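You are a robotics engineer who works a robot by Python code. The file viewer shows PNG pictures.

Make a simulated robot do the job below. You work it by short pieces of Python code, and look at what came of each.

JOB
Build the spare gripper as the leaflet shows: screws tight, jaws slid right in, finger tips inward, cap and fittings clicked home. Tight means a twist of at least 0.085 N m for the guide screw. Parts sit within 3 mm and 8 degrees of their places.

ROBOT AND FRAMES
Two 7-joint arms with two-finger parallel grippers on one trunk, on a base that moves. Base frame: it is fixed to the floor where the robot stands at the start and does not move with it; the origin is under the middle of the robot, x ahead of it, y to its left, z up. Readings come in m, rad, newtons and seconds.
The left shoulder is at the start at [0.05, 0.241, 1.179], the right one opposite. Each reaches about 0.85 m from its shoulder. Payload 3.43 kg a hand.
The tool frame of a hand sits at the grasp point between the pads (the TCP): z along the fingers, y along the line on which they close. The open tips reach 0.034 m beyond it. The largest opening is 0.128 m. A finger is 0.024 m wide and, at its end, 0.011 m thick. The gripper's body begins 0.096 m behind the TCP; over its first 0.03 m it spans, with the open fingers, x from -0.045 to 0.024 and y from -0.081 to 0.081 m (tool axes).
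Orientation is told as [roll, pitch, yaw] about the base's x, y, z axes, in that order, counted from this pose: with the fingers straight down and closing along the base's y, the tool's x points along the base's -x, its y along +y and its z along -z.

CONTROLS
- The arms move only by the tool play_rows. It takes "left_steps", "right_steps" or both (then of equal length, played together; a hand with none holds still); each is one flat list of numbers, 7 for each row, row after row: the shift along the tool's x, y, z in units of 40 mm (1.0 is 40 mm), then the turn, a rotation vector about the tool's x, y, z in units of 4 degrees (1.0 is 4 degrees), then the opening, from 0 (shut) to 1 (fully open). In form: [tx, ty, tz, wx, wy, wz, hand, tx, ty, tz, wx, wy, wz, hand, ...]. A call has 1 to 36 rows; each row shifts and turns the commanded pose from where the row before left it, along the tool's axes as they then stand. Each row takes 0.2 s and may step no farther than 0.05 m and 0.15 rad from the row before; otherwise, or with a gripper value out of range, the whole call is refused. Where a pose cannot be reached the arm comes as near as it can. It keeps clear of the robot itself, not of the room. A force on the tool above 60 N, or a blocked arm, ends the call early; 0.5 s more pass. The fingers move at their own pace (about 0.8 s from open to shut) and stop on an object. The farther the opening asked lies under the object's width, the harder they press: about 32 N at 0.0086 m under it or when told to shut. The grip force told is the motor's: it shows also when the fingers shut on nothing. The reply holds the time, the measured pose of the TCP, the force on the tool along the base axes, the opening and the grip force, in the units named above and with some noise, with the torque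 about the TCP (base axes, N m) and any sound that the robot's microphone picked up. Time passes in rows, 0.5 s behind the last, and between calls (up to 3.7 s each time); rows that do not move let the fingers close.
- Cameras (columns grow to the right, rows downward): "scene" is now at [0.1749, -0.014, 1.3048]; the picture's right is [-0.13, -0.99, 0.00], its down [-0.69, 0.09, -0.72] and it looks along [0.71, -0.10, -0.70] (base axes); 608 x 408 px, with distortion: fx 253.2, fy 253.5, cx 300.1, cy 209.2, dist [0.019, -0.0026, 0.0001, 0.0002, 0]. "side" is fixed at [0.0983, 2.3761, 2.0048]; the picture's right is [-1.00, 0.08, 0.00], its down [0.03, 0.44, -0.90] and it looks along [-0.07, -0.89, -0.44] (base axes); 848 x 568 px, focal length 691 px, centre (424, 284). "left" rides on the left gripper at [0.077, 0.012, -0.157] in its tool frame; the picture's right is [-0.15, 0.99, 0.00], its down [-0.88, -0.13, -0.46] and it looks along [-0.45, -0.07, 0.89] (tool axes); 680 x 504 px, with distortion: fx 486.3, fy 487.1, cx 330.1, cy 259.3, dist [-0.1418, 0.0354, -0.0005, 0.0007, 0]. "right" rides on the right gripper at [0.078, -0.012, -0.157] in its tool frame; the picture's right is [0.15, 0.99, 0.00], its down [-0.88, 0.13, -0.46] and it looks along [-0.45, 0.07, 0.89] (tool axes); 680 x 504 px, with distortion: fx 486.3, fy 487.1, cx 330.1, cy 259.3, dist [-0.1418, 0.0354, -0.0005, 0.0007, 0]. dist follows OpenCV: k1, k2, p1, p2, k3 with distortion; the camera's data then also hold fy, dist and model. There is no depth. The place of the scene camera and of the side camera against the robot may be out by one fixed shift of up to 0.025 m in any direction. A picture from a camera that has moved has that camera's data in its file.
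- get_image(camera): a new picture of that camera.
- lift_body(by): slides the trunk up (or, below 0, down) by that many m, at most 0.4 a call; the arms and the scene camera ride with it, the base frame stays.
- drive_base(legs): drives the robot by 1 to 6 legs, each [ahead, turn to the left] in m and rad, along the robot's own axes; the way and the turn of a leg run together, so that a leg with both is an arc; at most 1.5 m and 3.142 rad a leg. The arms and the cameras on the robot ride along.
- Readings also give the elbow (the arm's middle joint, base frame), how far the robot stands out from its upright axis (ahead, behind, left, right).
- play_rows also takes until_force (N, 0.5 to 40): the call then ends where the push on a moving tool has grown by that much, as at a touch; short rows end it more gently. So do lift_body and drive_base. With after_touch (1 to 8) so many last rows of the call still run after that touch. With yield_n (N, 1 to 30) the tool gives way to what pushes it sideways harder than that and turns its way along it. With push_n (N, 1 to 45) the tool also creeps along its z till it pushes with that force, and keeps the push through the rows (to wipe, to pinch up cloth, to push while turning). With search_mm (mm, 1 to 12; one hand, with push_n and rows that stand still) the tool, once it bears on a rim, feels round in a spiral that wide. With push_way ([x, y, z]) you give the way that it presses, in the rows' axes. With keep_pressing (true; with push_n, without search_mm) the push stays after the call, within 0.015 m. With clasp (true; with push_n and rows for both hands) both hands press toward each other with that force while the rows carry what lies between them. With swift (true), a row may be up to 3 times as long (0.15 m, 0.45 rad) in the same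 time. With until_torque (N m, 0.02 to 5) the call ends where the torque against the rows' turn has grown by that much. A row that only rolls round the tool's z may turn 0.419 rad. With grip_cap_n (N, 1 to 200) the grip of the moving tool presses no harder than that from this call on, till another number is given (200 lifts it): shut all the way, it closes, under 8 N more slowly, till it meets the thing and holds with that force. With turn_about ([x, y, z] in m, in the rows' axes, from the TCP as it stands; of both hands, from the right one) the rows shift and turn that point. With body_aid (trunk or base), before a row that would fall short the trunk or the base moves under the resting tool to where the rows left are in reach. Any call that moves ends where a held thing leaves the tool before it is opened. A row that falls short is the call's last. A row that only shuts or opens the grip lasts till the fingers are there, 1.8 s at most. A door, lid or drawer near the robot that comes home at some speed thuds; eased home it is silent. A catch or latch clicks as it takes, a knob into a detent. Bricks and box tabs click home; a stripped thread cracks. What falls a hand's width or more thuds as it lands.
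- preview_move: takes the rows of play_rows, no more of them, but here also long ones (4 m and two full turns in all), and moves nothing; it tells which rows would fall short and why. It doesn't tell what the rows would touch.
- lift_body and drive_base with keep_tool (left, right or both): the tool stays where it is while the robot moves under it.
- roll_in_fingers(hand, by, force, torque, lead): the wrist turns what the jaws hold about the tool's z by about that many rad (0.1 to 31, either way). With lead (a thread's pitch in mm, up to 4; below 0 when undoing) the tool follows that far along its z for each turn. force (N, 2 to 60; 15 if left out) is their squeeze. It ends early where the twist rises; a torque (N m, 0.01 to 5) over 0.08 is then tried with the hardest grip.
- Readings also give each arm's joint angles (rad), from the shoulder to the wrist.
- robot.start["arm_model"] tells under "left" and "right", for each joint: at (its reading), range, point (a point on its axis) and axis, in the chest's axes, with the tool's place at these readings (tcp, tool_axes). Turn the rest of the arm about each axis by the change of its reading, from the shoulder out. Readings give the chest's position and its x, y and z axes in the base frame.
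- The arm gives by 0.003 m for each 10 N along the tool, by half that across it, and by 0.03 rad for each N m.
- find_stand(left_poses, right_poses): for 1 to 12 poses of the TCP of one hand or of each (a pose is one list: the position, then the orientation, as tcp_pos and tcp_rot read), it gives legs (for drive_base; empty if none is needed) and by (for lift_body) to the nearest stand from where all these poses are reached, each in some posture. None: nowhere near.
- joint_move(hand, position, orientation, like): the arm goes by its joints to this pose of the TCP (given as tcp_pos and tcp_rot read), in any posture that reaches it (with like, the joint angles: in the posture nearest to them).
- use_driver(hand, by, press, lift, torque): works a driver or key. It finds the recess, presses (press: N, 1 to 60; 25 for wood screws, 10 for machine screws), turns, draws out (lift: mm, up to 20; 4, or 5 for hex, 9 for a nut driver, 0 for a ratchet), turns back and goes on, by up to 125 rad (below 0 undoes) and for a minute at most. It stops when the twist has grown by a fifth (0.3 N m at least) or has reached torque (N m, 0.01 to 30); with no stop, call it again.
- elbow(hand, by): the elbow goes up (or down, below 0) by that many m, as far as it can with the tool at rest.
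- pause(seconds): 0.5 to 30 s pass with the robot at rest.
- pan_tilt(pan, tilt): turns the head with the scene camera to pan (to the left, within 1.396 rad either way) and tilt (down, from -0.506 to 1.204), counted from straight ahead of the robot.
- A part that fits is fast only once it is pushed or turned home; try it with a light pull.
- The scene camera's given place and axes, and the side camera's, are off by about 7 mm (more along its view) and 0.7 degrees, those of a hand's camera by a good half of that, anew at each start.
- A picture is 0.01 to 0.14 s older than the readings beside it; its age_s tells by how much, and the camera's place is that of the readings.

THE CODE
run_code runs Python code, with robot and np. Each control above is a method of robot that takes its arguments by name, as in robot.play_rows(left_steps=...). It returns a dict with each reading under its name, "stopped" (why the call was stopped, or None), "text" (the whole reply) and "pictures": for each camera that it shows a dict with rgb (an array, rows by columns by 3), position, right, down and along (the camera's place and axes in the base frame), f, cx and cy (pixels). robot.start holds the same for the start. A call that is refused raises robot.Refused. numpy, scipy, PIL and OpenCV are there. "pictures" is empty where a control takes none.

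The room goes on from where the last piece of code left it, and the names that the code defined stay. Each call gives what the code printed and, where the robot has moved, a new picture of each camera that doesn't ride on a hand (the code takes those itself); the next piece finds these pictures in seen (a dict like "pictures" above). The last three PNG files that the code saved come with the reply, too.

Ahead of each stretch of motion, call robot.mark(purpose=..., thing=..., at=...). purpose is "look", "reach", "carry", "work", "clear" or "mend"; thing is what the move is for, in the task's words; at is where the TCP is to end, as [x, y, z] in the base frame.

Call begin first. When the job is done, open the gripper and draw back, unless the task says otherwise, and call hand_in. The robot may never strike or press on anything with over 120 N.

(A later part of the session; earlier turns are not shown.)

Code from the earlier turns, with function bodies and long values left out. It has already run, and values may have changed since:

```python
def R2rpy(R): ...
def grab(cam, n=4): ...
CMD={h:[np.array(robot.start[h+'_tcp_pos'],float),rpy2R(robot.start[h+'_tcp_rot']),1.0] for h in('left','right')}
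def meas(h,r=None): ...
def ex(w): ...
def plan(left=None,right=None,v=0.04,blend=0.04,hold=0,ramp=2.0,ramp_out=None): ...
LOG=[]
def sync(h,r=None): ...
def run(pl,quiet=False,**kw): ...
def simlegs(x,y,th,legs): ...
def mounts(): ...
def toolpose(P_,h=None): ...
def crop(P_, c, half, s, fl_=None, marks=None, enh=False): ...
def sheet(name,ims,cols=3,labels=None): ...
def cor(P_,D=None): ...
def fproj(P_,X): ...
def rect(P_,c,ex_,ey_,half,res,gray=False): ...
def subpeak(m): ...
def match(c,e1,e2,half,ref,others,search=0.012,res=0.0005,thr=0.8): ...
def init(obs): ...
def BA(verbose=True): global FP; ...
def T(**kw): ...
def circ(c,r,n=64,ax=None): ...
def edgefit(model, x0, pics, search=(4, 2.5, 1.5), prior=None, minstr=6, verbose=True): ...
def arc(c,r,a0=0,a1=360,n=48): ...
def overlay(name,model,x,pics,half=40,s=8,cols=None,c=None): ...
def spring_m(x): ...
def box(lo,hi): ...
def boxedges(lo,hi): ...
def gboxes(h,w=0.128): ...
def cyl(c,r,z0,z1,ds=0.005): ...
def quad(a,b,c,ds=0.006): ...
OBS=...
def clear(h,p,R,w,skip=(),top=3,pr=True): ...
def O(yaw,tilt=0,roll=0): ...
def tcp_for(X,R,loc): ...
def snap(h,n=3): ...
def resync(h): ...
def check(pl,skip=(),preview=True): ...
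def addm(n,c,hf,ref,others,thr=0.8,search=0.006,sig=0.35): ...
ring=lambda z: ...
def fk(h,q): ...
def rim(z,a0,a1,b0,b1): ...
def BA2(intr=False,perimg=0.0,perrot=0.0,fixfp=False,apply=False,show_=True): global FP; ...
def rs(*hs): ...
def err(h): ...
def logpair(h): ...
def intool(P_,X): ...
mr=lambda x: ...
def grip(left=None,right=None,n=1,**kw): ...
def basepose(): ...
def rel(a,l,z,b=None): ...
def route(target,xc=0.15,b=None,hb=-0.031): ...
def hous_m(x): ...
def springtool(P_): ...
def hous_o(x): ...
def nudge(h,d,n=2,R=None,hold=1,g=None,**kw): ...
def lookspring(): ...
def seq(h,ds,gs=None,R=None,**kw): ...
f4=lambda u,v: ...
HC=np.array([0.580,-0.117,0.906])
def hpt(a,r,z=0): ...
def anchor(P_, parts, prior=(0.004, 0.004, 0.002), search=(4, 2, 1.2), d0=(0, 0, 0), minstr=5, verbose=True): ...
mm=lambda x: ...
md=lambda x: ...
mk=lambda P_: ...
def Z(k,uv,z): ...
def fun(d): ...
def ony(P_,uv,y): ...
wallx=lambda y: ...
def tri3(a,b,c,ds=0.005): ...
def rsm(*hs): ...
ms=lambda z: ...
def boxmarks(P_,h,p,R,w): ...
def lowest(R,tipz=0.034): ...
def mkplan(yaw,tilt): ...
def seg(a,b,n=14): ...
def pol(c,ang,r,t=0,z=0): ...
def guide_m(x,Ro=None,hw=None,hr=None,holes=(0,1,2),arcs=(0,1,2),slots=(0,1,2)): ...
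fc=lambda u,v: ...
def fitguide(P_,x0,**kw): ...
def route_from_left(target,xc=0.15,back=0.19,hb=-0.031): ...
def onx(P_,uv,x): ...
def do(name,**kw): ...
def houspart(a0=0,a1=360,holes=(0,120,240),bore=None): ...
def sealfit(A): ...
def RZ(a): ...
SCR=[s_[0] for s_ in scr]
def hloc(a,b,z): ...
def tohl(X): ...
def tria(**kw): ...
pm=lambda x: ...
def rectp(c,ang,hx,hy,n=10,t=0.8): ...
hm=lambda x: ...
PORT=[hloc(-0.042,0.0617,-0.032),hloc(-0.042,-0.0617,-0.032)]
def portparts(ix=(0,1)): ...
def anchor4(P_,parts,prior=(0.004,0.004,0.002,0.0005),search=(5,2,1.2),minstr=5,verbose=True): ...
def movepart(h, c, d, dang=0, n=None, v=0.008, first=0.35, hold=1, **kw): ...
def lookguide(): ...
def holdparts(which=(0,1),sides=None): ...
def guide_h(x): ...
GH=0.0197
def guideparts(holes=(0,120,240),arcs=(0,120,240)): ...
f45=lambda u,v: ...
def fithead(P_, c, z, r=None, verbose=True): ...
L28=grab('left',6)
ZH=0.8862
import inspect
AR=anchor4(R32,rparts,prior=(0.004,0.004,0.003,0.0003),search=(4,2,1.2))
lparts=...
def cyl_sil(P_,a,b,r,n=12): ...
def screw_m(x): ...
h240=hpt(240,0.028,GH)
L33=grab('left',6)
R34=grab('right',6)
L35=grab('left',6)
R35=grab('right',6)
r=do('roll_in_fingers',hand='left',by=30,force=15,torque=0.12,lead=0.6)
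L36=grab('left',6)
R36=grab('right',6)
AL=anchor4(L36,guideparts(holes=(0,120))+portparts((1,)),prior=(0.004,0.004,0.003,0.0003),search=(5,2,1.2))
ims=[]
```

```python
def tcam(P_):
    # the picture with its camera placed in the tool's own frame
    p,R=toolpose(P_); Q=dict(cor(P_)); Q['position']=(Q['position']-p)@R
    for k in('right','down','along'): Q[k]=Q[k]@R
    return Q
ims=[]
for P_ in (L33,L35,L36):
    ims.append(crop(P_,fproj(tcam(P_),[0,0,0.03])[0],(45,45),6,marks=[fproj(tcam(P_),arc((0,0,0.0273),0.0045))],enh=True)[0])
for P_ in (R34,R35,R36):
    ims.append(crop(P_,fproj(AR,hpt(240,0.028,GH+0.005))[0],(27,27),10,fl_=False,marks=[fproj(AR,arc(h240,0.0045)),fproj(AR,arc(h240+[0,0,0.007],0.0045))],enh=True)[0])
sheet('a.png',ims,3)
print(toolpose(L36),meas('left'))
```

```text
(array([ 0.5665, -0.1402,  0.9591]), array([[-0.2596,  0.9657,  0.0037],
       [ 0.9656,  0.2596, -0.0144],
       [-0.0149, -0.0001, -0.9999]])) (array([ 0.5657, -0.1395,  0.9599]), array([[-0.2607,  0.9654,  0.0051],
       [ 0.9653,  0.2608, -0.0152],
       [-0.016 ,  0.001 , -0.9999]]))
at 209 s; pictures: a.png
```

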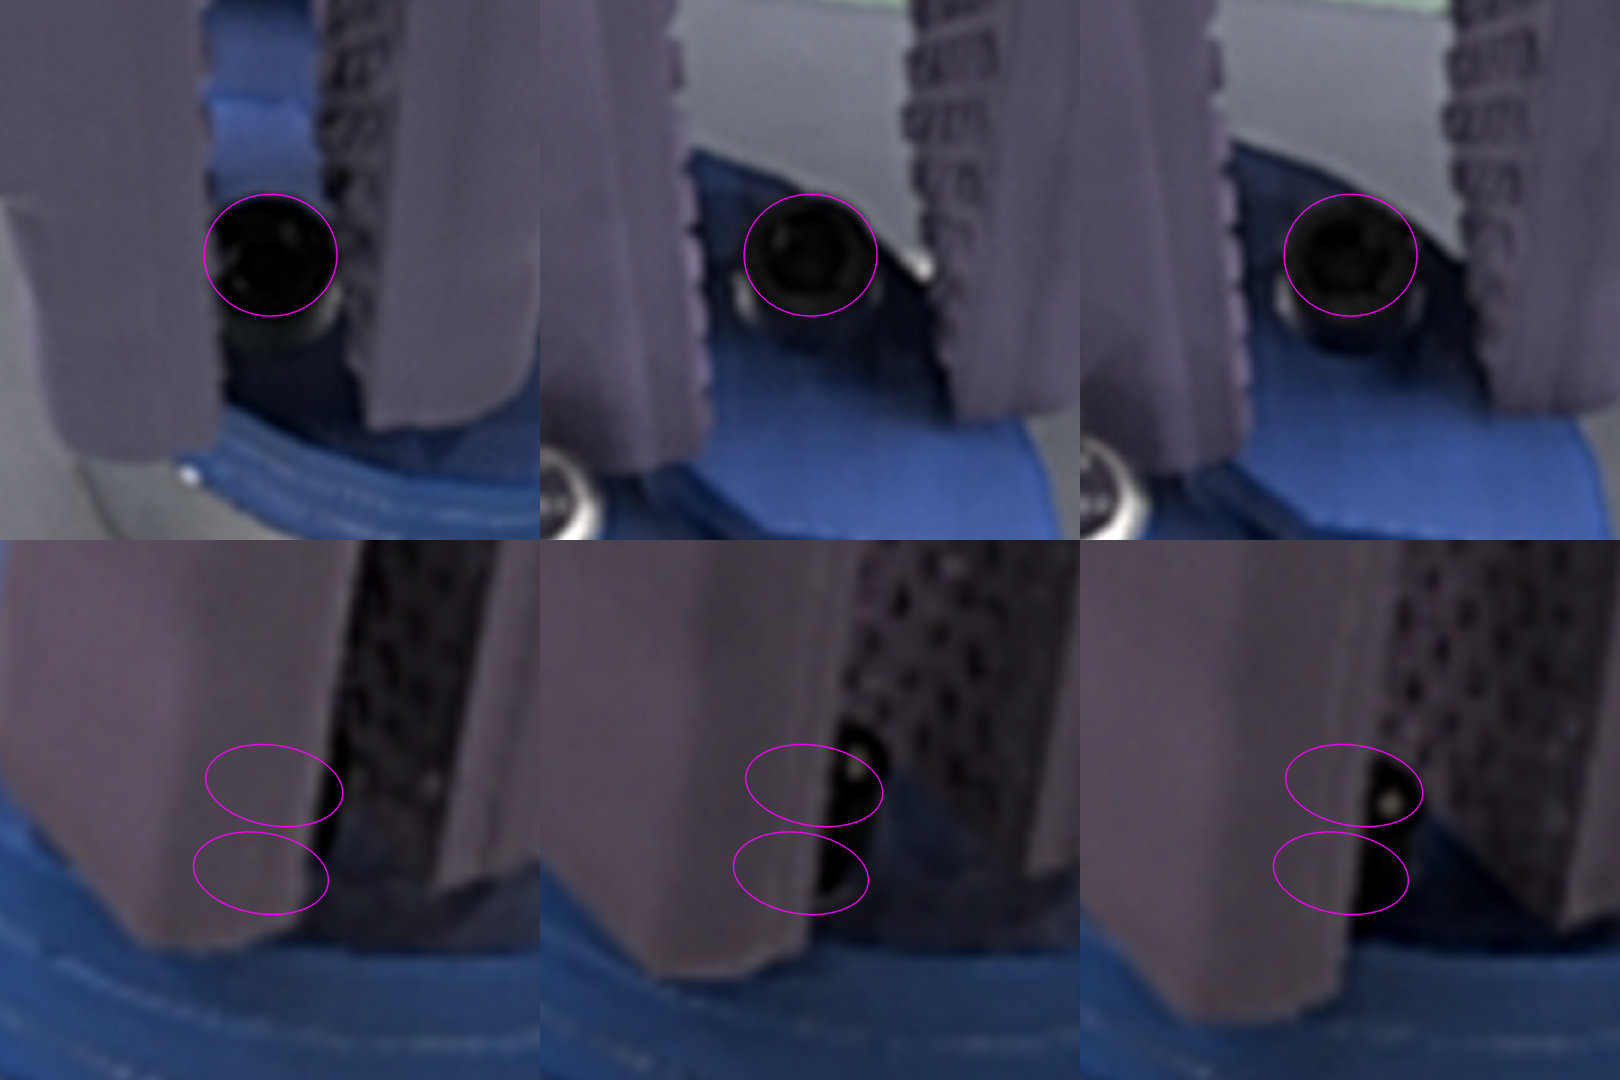

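```python
robot.mark(purpose='work',thing='guide screw',at=[0.5655,-0.141,0.962])
rsm('left'); CMD['left'][2]=0.0163/0.128
p,R,g=CMD['left']; Rn=O(np.degrees(R2rpy(R))[2]); c=p+R@[0,0,0.03]
run({'left':[(c-Rn@[0,0,0.03]+[0,0,0.002],Rn,g)]})
r=do('roll_in_fingers',hand='left',by=12,force=15,torque=0.12,lead=1.0)
print('\n'.join(l for l in r['text'].split('\n') if not l.startswith('right_')))
L37=grab('left',6); R37=grab('right',6)
sheet('a.png',[crop(L37,fproj(tcam(L37),[0,0,0.03])[0],(130,100),3,marks=[fproj(tcam(L37),arc((0,0,0.0273),0.0045))])[0],crop(R37,fproj(AR,hpt(240,0.028,GH+0.01))[0],(65,50),6,fl_=False,marks=[fproj(AR,arc(h240,0.0045)),fproj(AR,arc(h240+[0,0,0.007],0.0045))])[0]],2)
```

```text
left pos [ 0.5652 -0.14    0.9635] rpy [  0.3  -0.1 -74.9] err mm [-1.   0.3  2. ] F [0.0, -0.4, 0.5] T [0.0, 0.0, 0.0] w 0.0163 gf 0.2
  t 209.1 stopped: None | base [0.2003, 0.1547, -0.619] chest z 1.176 ["left joints allow a turn about the tool's z of: [0.349, -5.585]", 'stops so far: 2']
time_s: 257.2
left_tcp_pos: [0.565, -0.1393, 0.9624]
left_tcp_rot: [-0.003, 0.003, -0.734]
left_wrist_force: [-0.4, 0.3, 0.4]
left_mean force: [-0.04, 0.23, 0.17]
left_ft_torque: [0.02, -0.01, 0.01]
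left_gripper_width: 0.0165
left_finger_force: 0.1
left_joint angles: [1.59, 0.106, -1.525, 1.388, -1.557, 1.62, -1.974]
left_elbow: [0.6448, 0.1502, 1.1827]
trunk travel left (down, up): [-0.347, 0.054]
robot x, y, heading: [0.2003, 0.1547, -0.619]
stands out: [0.6, 0.28, 0.311, 0.519]
chest position: [0.2043, 0.1548, 1.176]
chest axes: [[0.8135, -0.5816, 0.0], [0.5816, 0.8135, 0.0], [0.0, 0.0, 1.0]]
head pan, tilt: [-0.133, 0.77]
stops so far: 2
fingers rolled: 12.008
strokes: 5
at 257 s; pictures: scene, side, a.png
```

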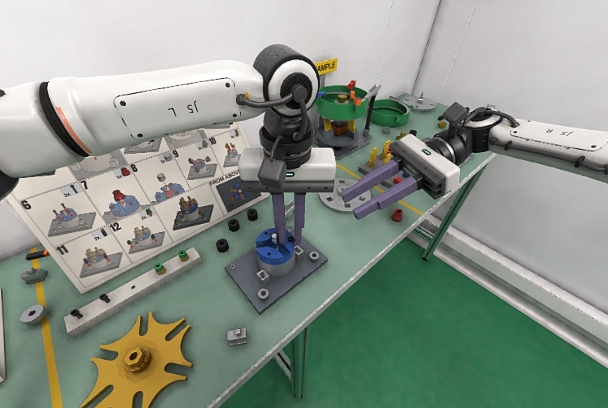

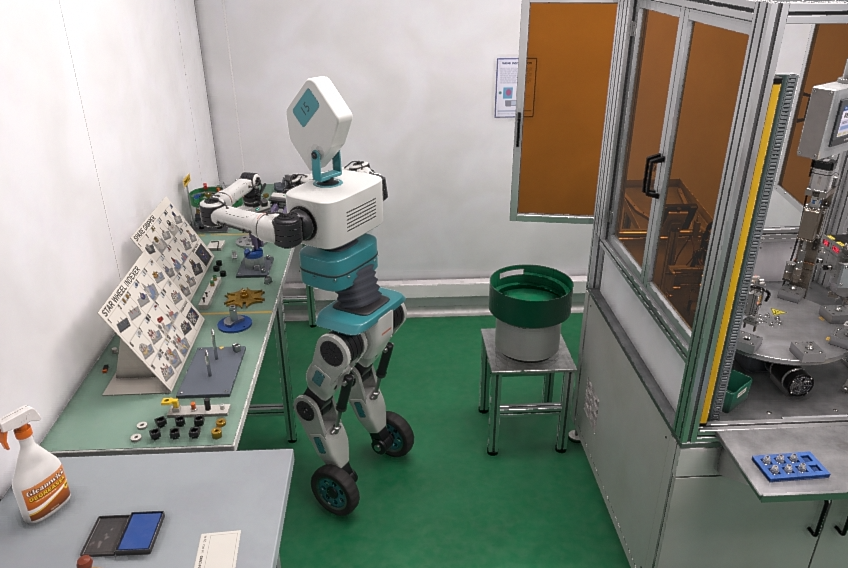

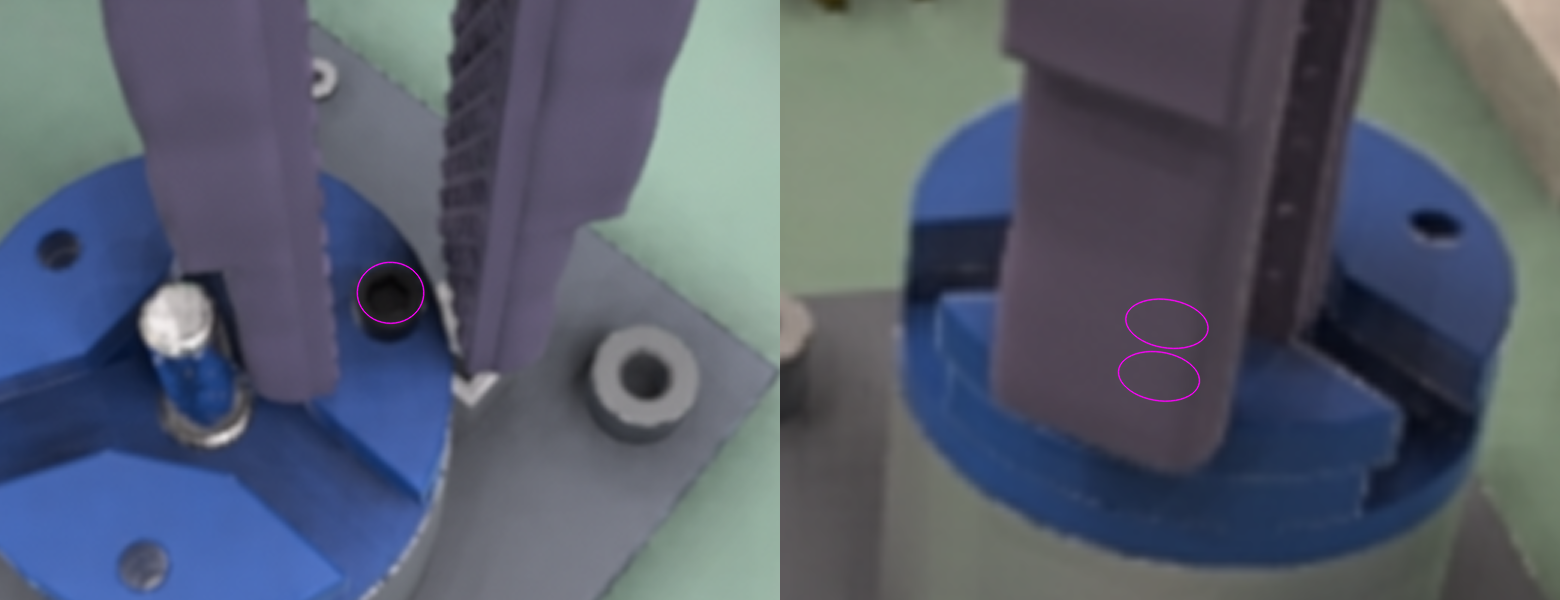

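```python
ims=[]
for nm,P_ in (('35',L35),('36',L36),('37',L37)):
    parts=guideparts(holes=(0,120),arcs=(0,120))+portparts((1,) if nm=='37' else ())
    A_=anchor4(P_,parts,prior=(0.004,0.004,0.003,0.0003),search=(6,2,1.2)); print(nm,(A_['tool'][0]-h240)*1e3)
    ims.append(crop(P_,fproj(A_,h240+[0,0,0.004])[0],(27,27),10,marks=[fproj(A_,arc(h240,0.0045)),fproj(A_,arc(h240+[0,0,0.007],0.0045))],enh=True)[0])
    im=crop(P_,fproj(A_,h240+[0,0,0.004])[0],(27,27),10)[0]; ims.append((255*(im/255.)**0.5).astype(np.uint8))
sheet('a.png',ims[0::2]+ims[1::2],3)
```

```text
fit [0.00053, -0.00069, -0.00072, 0.00024] sd(mm) [0.07 0.06 0.27 0.28] n 74 med px 0.19
35 [-0.9573  1.0875 39.3065]
fit [0.00173, -0.00026, -0.00253, 8e-05] sd(mm) [0.08 0.06 0.27 0.22] n 71 med px 0.18
36 [-0.7174  1.0206 35.9058]
fit [0.0012, 0.00044, 0.00025, -0.00064] sd(mm) [0.07 0.07 0.17 0.1 ] n 107 med px 0.22
37 [-0.8672  0.4915 36.5252]
at 257 s; pictures: a.png
```

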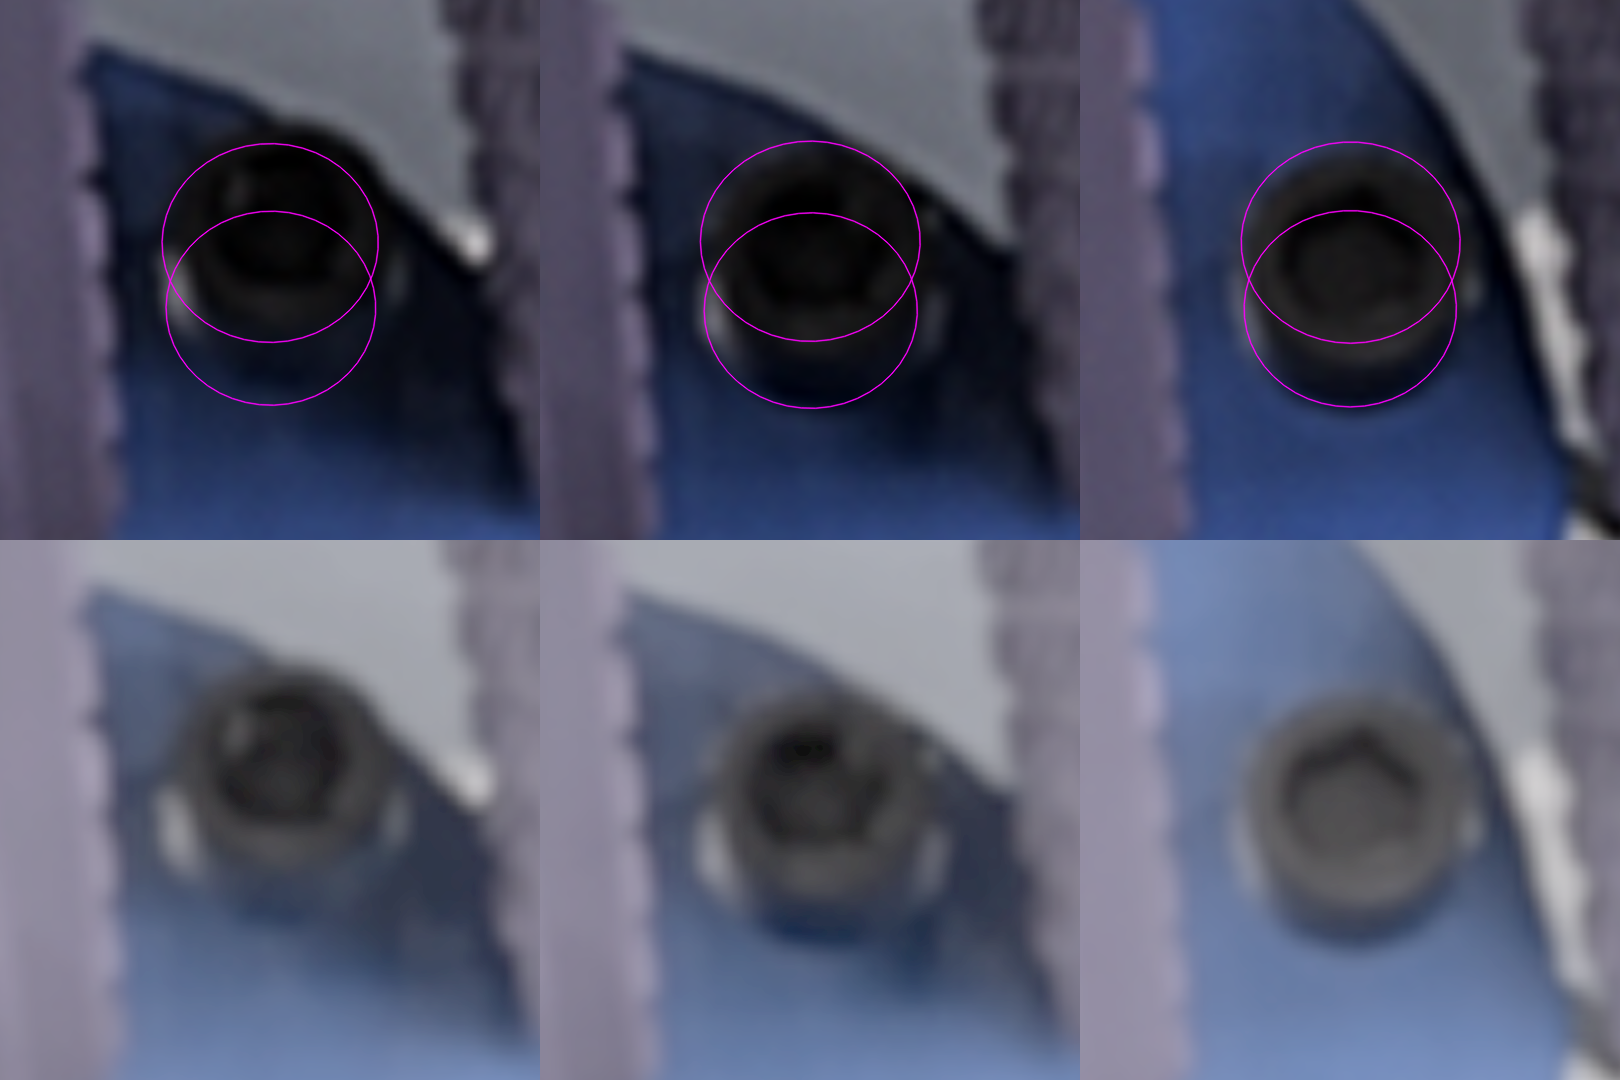

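```python
rs_=[robot.get_image(camera='left') for i in range(8)]
print(rs_[0]['text'])
print([q.get('left_ft_torque') for q in rs_])
print([ (k,v) for k,v in LOG[-1].items() if k not in('text',) and not k.startswith('right')])
```

```text
taken
[None, None, None, None, None, None, None, None]
[('stopped', None), ('time_s', 257.2), ('left_tcp_pos', [0.565, -0.1393, 0.9624]), ('left_tcp_rot', [-0.003, 0.003, -0.734]), ('left_wrist_force', [-0.4, 0.3, 0.4]), ('left_mean force', [-0.04, 0.23, 0.17]), ('left_ft_torque', [0.02, -0.01, 0.01]), ('left_gripper_width', 0.0165), ('left_finger_force', 0.1), ('left_joint angles', [1.59, 0.106, -1.525, 1.388, -1.557, 1.62, -1.974]), ('left_elbow', [0.6448, 0.1502, 1.1827]), ('trunk travel left (down, up)', [-0.347, 0.054]), ('robot x, y, heading', [0.2003, 0.1547, -0.619]), ('stands out', [0.6, 0.28, 0.311, 0.519]), ('chest position', [0.2043, 0.1548, 1.176]), ('chest axes', [[0.8135, -0.5816, 0.0], [0.5816, 0.8135, 0.0], [0.0, 0.0, 1.0]]), ('head pan, tilt', [-0.133, 0.77]), ('stops so far', 2), ('fingers rolled', 12.008), ('strokes', 5)]
at 257 s; pictures: none, as the robot has not moved
```

```python
robot.mark(purpose='work',thing='guide screw',at=[0.5655,-0.141,0.961])
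rsm('left'); CMD['left'][2]=0.0165/0.128
p,R,g=CMD['left']; p=p+[0,0,-0.0011]
r=run({'left':[(p,R,g),(p,R,0)]},grip_cap_n=200)
y0=np.degrees(R2rpy(R))[2]
r=run({'left':[(p,R@ex([0,0,0.04*k]),0) for k in range(1,20)]},until_torque=0.11)
print(y0,r['text'].split('head pan')[-1])
```

```text
left pos [ 0.5648 -0.1393  0.9611] rpy [ -0.2   0.2 -42.1] err mm [-0.5  0.3 -0.2] F [-0.4, 0.2, 0.4] T [0.01, -0.05, 0.01] w 0.009 gf 32.1
  t 257.9 stopped: None | base [0.2003, 0.1547, -0.619] chest z 1.176 ["left joints allow a turn about the tool's z of: [0.873, -4.887]", 'stops so far: 2']
left pos [ 0.5653 -0.1395  0.9611] rpy [  0.1   0.2 -64.5] err mm [-0.   0.1 -0.2] F [1.2, -0.6, -0.4] T [-0.03, -0.05, -0.03] w 0.0083 gf 32.2
  t 262.5 stopped: stopped in row 11 (left hand): the torque grew by the amount asked; the commanded pose is now the measured one | base [0.2003, 0.1547, -0.619] chest z 1.176 ["left joints allow a turn about the tool's z of: [0.524, -5.411]", 'stops so far: 2', 'stopped in row 11 (left hand): the torque grew by the amount asked; the commanded pose is now the measured one']
-42.04011814075488 , tilt: [-0.133, 0.77]
stops so far: 2
stopped in row 11 (left hand): the torque grew by the amount asked; the commanded pose is now the measured one
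at 262 s; pictures: scene, side
```

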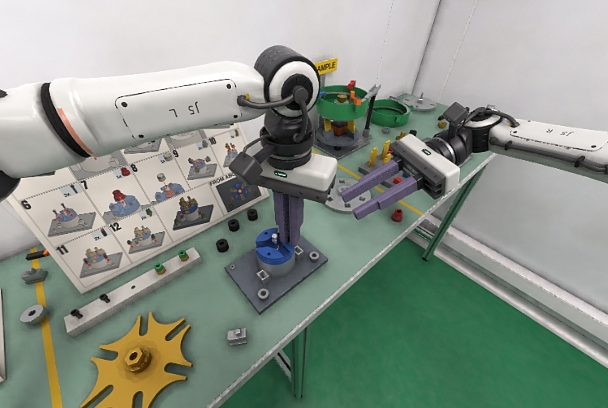

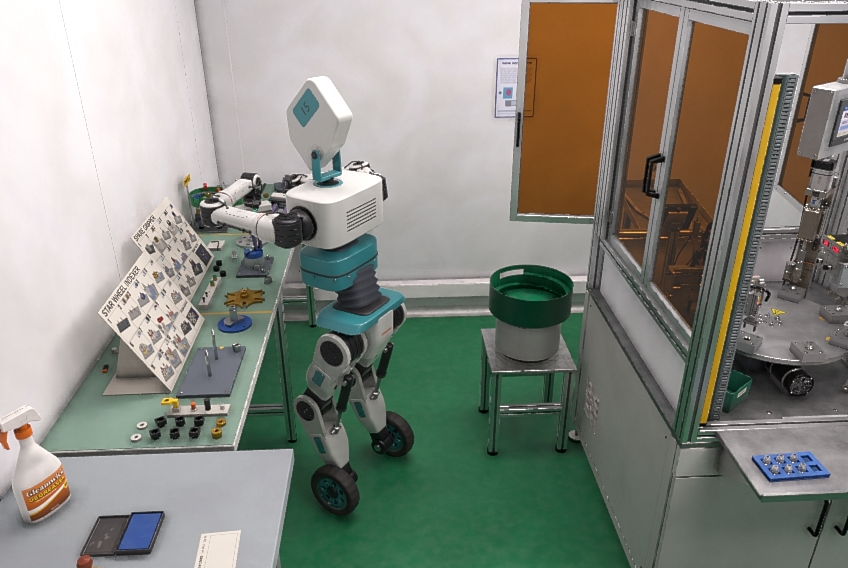

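```python
L38=grab('left',12)
def gam(im,g=0.5): return (255*(im/255.)**g).astype(np.uint8)
def headview(P_,z=0.030,hf=18,s=16):
    im=crop(P_,fproj(tcam(P_),[0,0,z])[0],(hf,hf),s)[0].astype(float); return np.clip(im*4,0,255).astype(np.uint8)
sheet('a.png',[headview(L37),headview(L38)],2)
```

```text
at 262 s; pictures: a.png
```

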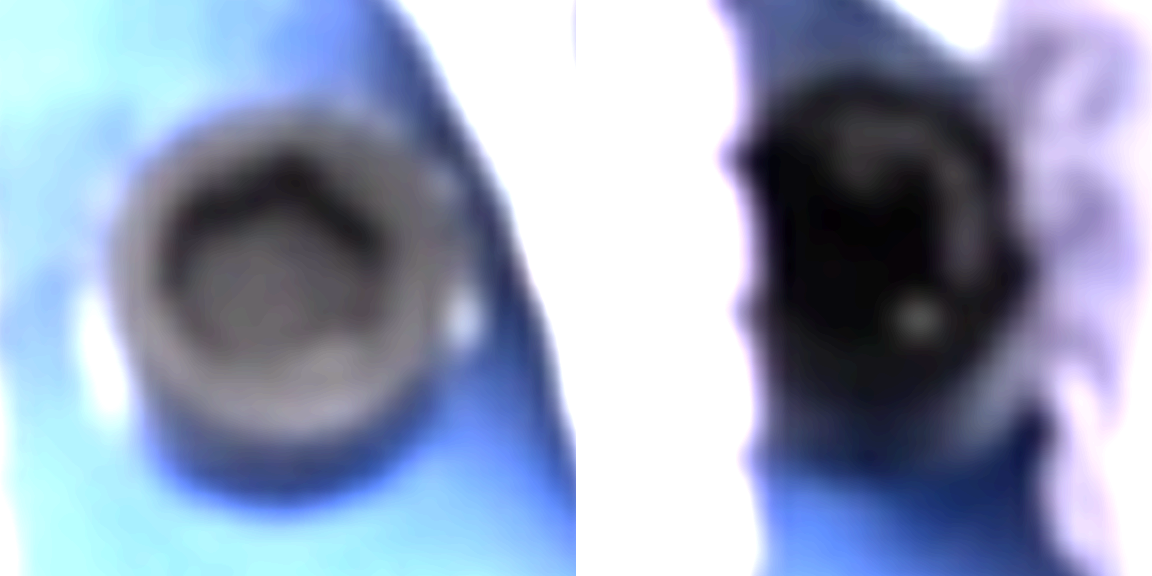

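```python
robot.mark(purpose='work',thing='guide screw',at=[0.5655,-0.141,0.961])
p,R,g=CMD['left']
r=run({'left':[(p,R@ex([0,0,0.03*k]),0) for k in range(1,15)]},until_torque=0.13)
```

```text
left pos [ 0.5659 -0.14    0.961 ] rpy [  0.    0.2 -76.4] err mm [ 0.6 -0.5 -0.1] F [-0.2, -0.6, -0.3] T [0.0, -0.01, -0.04] w 0.0084 gf 31.8
  t 265.5 stopped: stopped in row 8 (left hand): the torque grew by the amount asked; the commanded pose is now the measured one | base [0.2003, 0.1547, -0.619] chest z 1.176 ["left joints allow a turn about the tool's z of: [0.349, -5.585]", 'stops so far: 2', 'stopped in row 8 (left hand): the torque grew by the amount asked; the commanded pose is now the measured one']
at 265 s; pictures: scene, side
```

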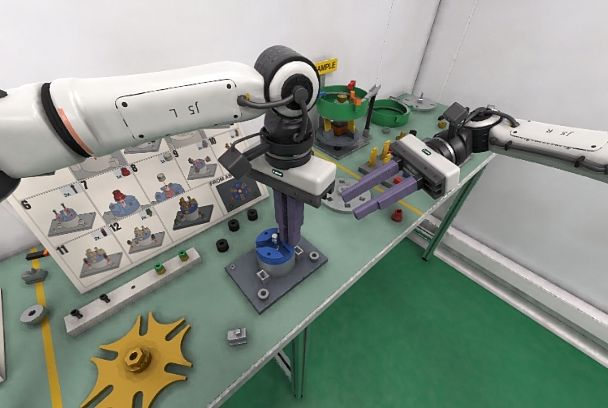

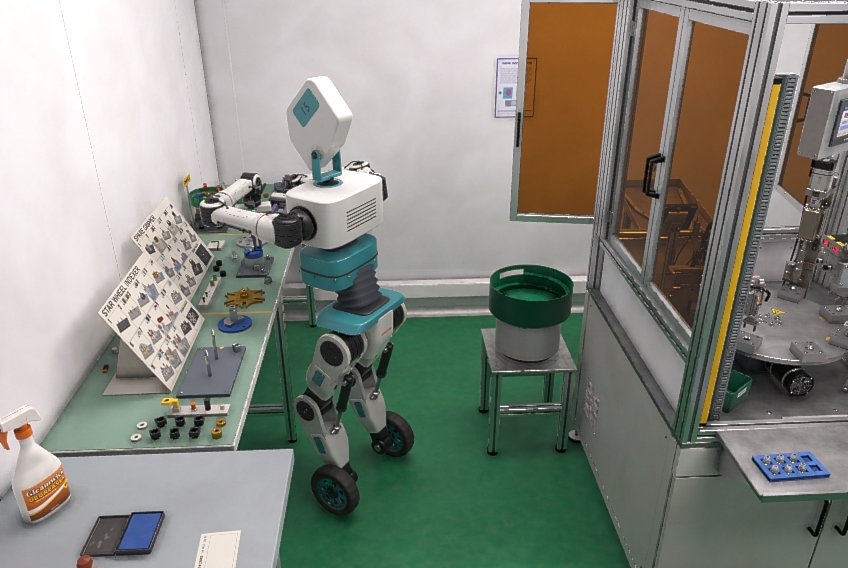

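```python
print(ZH, SCR)
robot.mark(purpose='clear',thing='guide screw',at=[0.566,-0.14,0.99])
rsm('left'); p,R,g=CMD['left']; CMD['left'][2]=0.0
g1=0.017/0.128
r=run({'left':[(p,R,g1)]},quiet=True)
L39=grab('left',8)
S2=np.array([0.7094,0.1503,ZH])
robot.mark(purpose='reach',thing='guide screw',at=[0.7094,0.1503,ZH+0.03])
pl=plan(left=[(p+[0,0,0.045],R,g1),(np.array([0.63,-0.03,1.02]),O(0),0.2),(S2+[0,-0.02,0.11],O(80),0.2),(S2+[0,0,0.059],O(88.5),0.2)],v=0.04,blend=0.025)
ok=check(pl,skip=('housing',))
print(list(OBS))
sheet('a.png',[headview(L37),headview(L39)],2)
```

```text
0.8862 [array([0.7072, 0.1105, 0.8879]), array([0.7082, 0.1502, 0.8871]), array([0.7095, 0.1896, 0.8864])]
left 25 rows; min clearance [(1.4, 'rod', 4, 0), (17.0, 'rod', 4, 1), (26.5, 'rod', 4, 2)]
every row is in reach
['bowl', 'samplebase', 'redclip', 'blueclip', 'orange', 'post', 'socket', 'chute', 'bowl2', 'label', 'wall', 'keyblock', 'leaflet', 'fingB', 'fingC', 'jawR', 'star', 'gussetL', 'gussetR', 'bottle', 'rackL', 'pins', 'rod', 'housing']
at 266 s; pictures: scene, side, a.png
```

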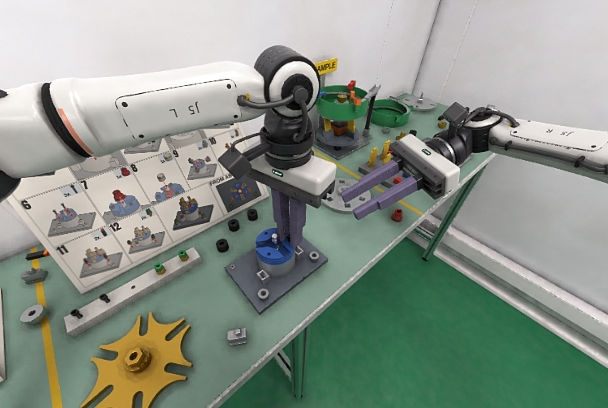

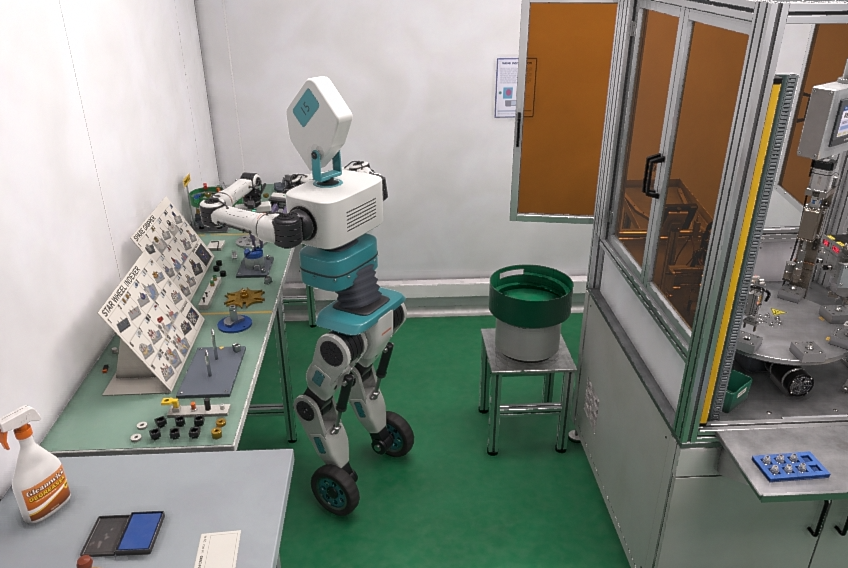

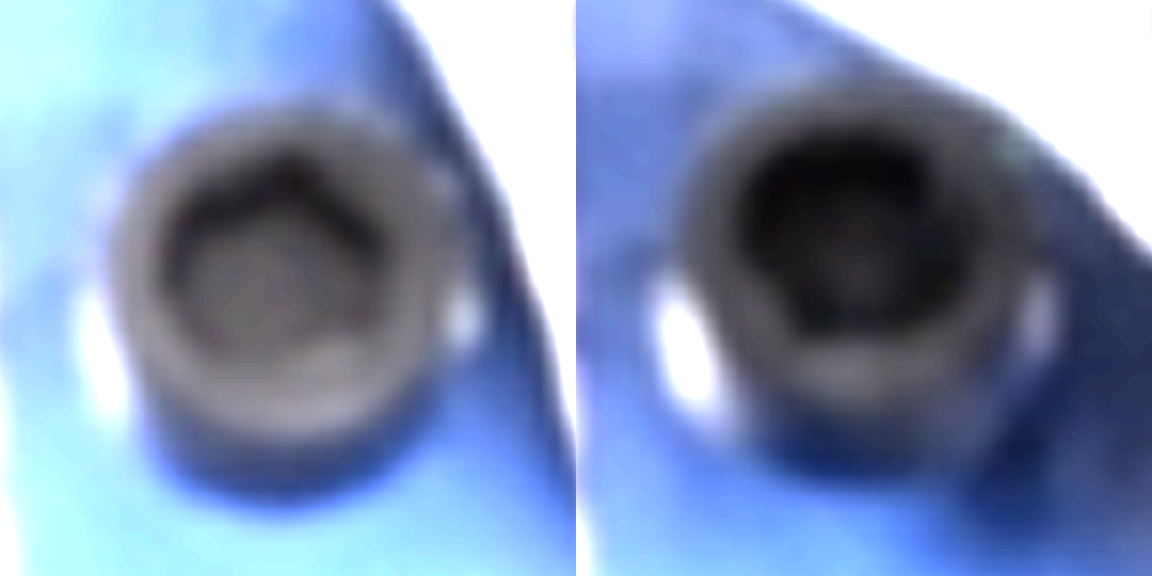

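```python
pl=plan(left=[(p+[0,0,0.05],R,g1),(np.array([0.63,-0.03,1.025]),O(0),0.2),(S2+[0,-0.02,0.11],O(80),0.2),(S2+[0,0,0.059],O(88.5),0.2)],v=0.04,blend=0.02)
ok=check(pl,skip=('housing',))
r=run(pl)
def lookhead(guess,z=None):
    z=ZH if z is None else z
    P_=grab('left',8); Q=cor(P_); pt,Rt=toolpose(P_)
    x,m=fithead(Q,guess,z); hd=np.array([x[0],x[1],z]); 
    overlay('a.png',m,x,[Q],half=70,s=6)
    print('head',hd,'tool',pt,'head-tool mm',(hd-pt)*1e3, 'cmd',CMD['left'][0])
    return P_,hd,pt,Rt
L40,hd,pt,Rt=lookhead(S2)
```

```text
left 26 rows; min clearance [(1.4, 'rod', 4, 0), (18.0, 'rod', 4, 1), (31.2, 'rod', 4, 2)]
every row is in reach
left pos [0.7077 0.1528 0.9451] rpy [-0.1  0.2 88.5] err mm [-1.7  2.5 -0.1] F [-1.0, -0.2, 0.3] T [-0.01, 0.03, -0.01] w 0.0246 gf 0.0
  t 271.8 stopped: None | base [0.2003, 0.1547, -0.619] chest z 1.1746 ["left joints allow a turn about the tool's z of: [2.793, -2.967]", 'stops so far: 2']
fit [0.70966, 0.14967, 0.00438] sd(mm) [0.31 0.35 0.36] n 19 med px 0.1
head [0.7097 0.1497 0.8862] tool [0.7094 0.1515 0.9452] head-tool mm [  0.2911  -1.8195 -59.0224] cmd [0.7094 0.1503 0.9452]
at 272 s; pictures: scene, side, a.png
```

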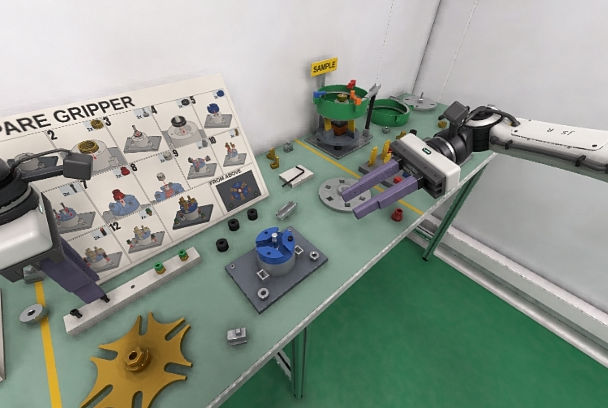

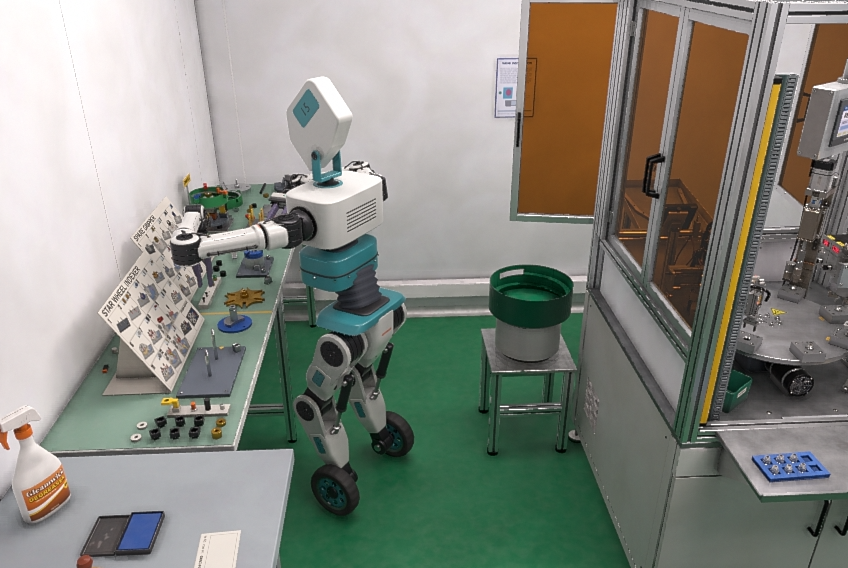

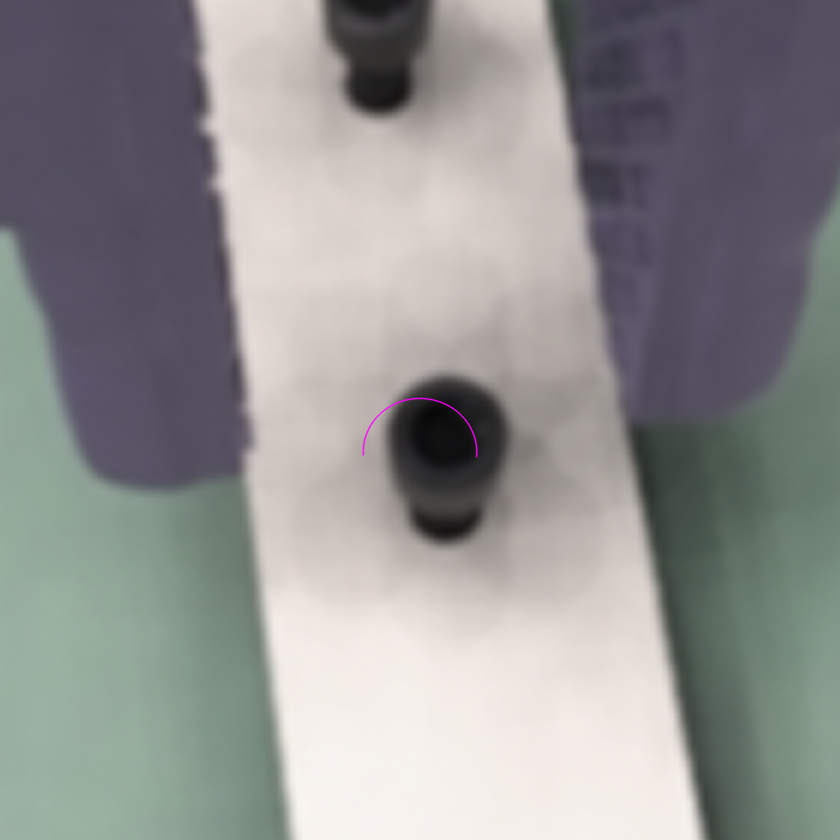

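```python
Q=cor(L40); pt,Rt=toolpose(L40)
x,m=fithead(Q,S2+[0.0024,0.0012,0],ZH); hd=np.array([x[0],x[1],ZH]); print(hd,(hd-pt)*1e3)
x3,m3=fithead(Q,S2+[0.003,0.0412,0],ZH); print(x3, np.linalg.norm(x3[:2]-x[:2]))
overlay('a.png',lambda _:m(x)+m3(x3),None,[Q],half=70,s=6)
Q28=cor(L28); print(toolpose(L28)[0]); xa,_=fithead(Q28,(0.7094,0.1503),ZH); xb,_=fithead(Q28,(0.710,0.190),ZH); print(np.linalg.norm(xa[:2]-xb[:2]))
```

```text
fit [0.71206, 0.15077, 0.00465] sd(mm) [0.05 0.09 0.06] n 43 med px 0.06
[0.7121 0.1508 0.8862] [  2.6819  -0.7215 -59.0224]
fit [0.71301, 0.19051, 0.00457] sd(mm) [0.05 0.1  0.07] n 43 med px 0.06
[0.713  0.1905 0.0046] 0.03975062591094454
[0.7079 0.1091 0.9454]
fit [0.70938, 0.15031, 0.00455] sd(mm) [0.05 0.1  0.07] n 43 med px 0.05
fit [0.71032, 0.18965, 0.00455] sd(mm) [0.05 0.11 0.07] n 43 med px 0.05
0.03935036059857615
at 272 s; pictures: a.png
```

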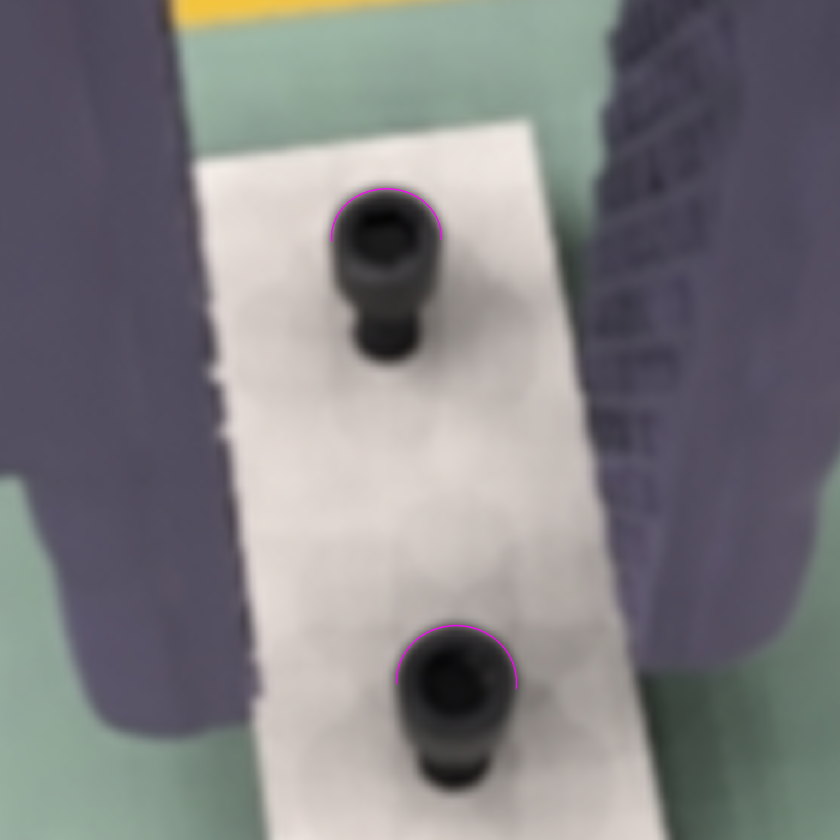

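```python
def pickscrew(d):
    p0,R,g=CMD['left']; p0=p0.copy(); d=np.array(d); pg=p0+d
    robot.mark(purpose='reach',thing='guide screw',at=pg.round(4).tolist())
    gs=0.018/0.128
    r=run({'left':[(p0+d*[0.6,0.6,0.25],R,gs),(p0+d*[1,1,0.65],R,gs),(p0+d*[1,1,0.92],R,gs),(pg,R,gs),(pg,R,0)]},grip_cap_n=20)
    return pg
pg=pickscrew((0.00265,-0.001,-0.0292))
L41=grab('left',8)
def headintool(P_,z=0.029):
    Q=tcam(P_); m=lambda x:[(arc((x[0],x[1],z),0.0046,120,240,24),)]
    x=edgefit(m,[0,0],[Q],search=(4,2,1.2),prior=[1,0.0003]); return x,m,Q
x,m,Q=headintool(L41); overlay('a.png',m,x,[Q],half=50,s=8)
```

```text
left pos [0.7105 0.1504 0.9164] rpy [-0.1  0.1 88.4] err mm [-1.6  1.1  0.4] F [-0.4, -0.6, 0.5] T [-0.02, 0.0, -0.02] w 0.0091 gf 12.5
  t 273.6 stopped: None | base [0.2003, 0.1547, -0.619] chest z 1.1789 ["left joints allow a turn about the tool's z of: [2.793, -2.967]", 'stops so far: 2']
fit [-0.00062, 8e-05] sd(mm) [0.05 0.08] n 25 med px 0.1
at 274 s; pictures: scene, side, a.png
```

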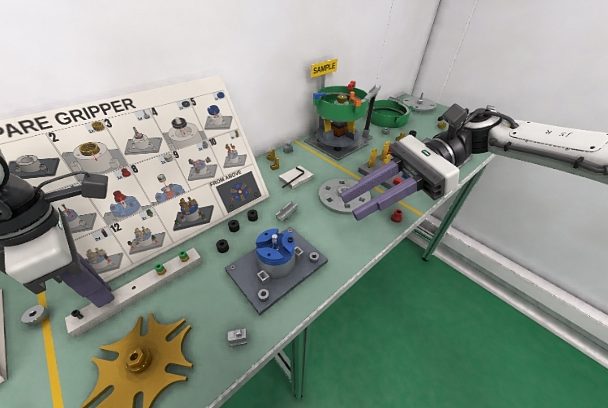

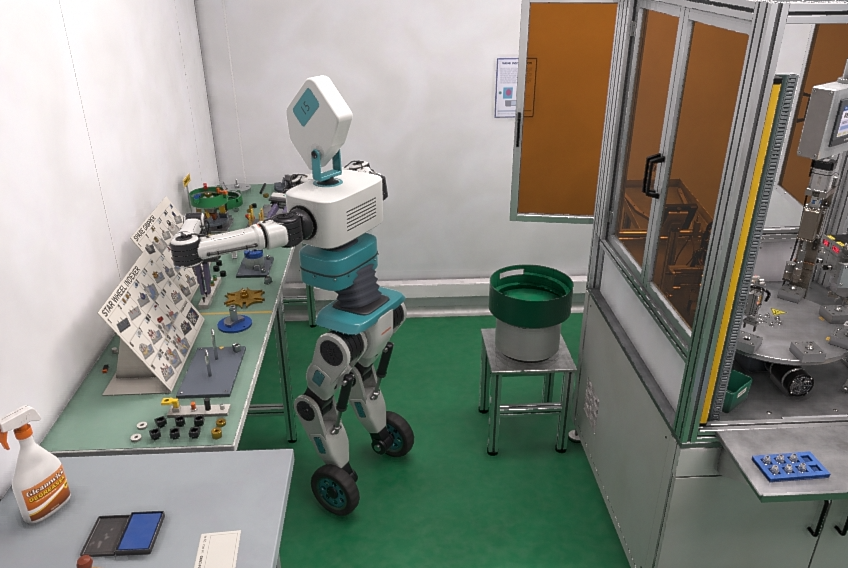

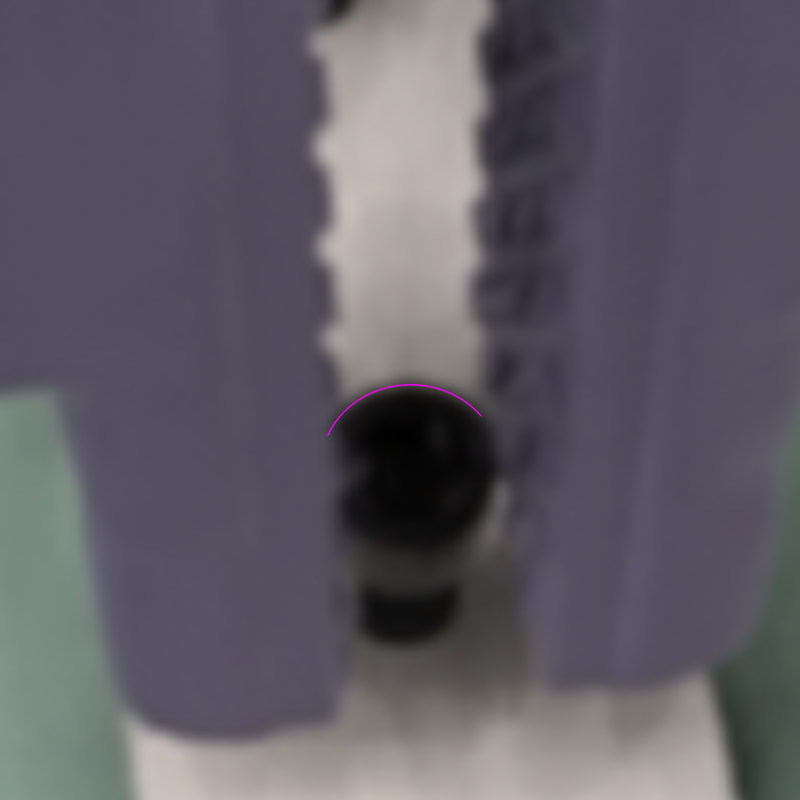

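```python
h120=hpt(120,0.028,GH); h0=hpt(0,0.028,GH)
def carryscrew(hole):
    p,R,g=CMD['left']; tgt=hole+[0,0.0012,0.0705]
    robot.mark(purpose='carry',thing='guide screw',at=(hole+[0,0,0.039]).round(4).tolist())
    pl=plan(left=[(p+[0,0,0.045],R,0),(np.array([0.68,0.06,1.02]),R,0),(tgt+[0.005,0.012,0.03],R,0),(tgt,R,0)],v=0.035,blend=0.02,ramp=3)
    check(pl,skip=('housing',)); return run(pl)
r=carryscrew(h120)
L42=grab('left',8); R42=grab('right',8)
rparts2=guideparts(holes=(0,120),arcs=(0,120))+[(arc(PORT[0],0.0094,-60,200,n=24),),(arc(PORT[1],0.0094,-40,150,n=24),)]+holdparts((1,))
AR=anchor4(R42,rparts2,prior=(0.004,0.004,0.003,0.0003),search=(4,2,1.2))
lparts=guideparts(holes=(0,),arcs=())+[(arc(HC+[0,0,GH],0.0358,-30,40,20),),(arc(HC+[0,0,GH],0.0358,205,280,20),)]+portparts((1,))+holdparts((1,))
AL=anchor4(L42,lparts,prior=(0.004,0.004,0.003,0.0003),search=(7,3,1.2)); print((AL['tool'][0]-h120)*1e3)
sheet('a.png',[crop(L42,fproj(AL,HC)[0],(130,130),3,marks=[fproj(AL,q[0]) for q in lparts])[0],crop(R42,fproj(AR,HC)[0],(130,130),3,fl_=False,marks=[fproj(AR,q[0]) for q in rparts2])[0]],2)
```

```text
left 14 rows; min clearance [(17.0, 'rod', 7, 13), (22.5, 'rod', 7, 12), (38.6, 'rod', 7, 11)]
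every row is in reach
left pos [ 0.5682 -0.0908  0.9972] rpy [-0.1  0.1 88.4] err mm [1.6 0.4 1. ] F [-0.7, -0.1, -0.1] T [0.0, 0.0, 0.01] w 0.0093 gf 19.1
  t 276.7 stopped: None | base [0.2003, 0.1547, -0.619] chest z 1.1749 ["left joints allow a turn about the tool's z of: [3.316, -2.618]", 'stops so far: 2']
fit [-0.00116, -1e-05, -0.00091, -0.00046] sd(mm) [0.11 0.24 0.2  0.15] n 139 med px 0.19
fit [-0.00095, 0.00273, 0.00171, 0.00059] sd(mm) [0.07 0.05 0.26 0.14] n 104 med px 0.18
[ 0.9285 -0.7902 69.8273]
at 277 s; pictures: scene, side, a.png
```

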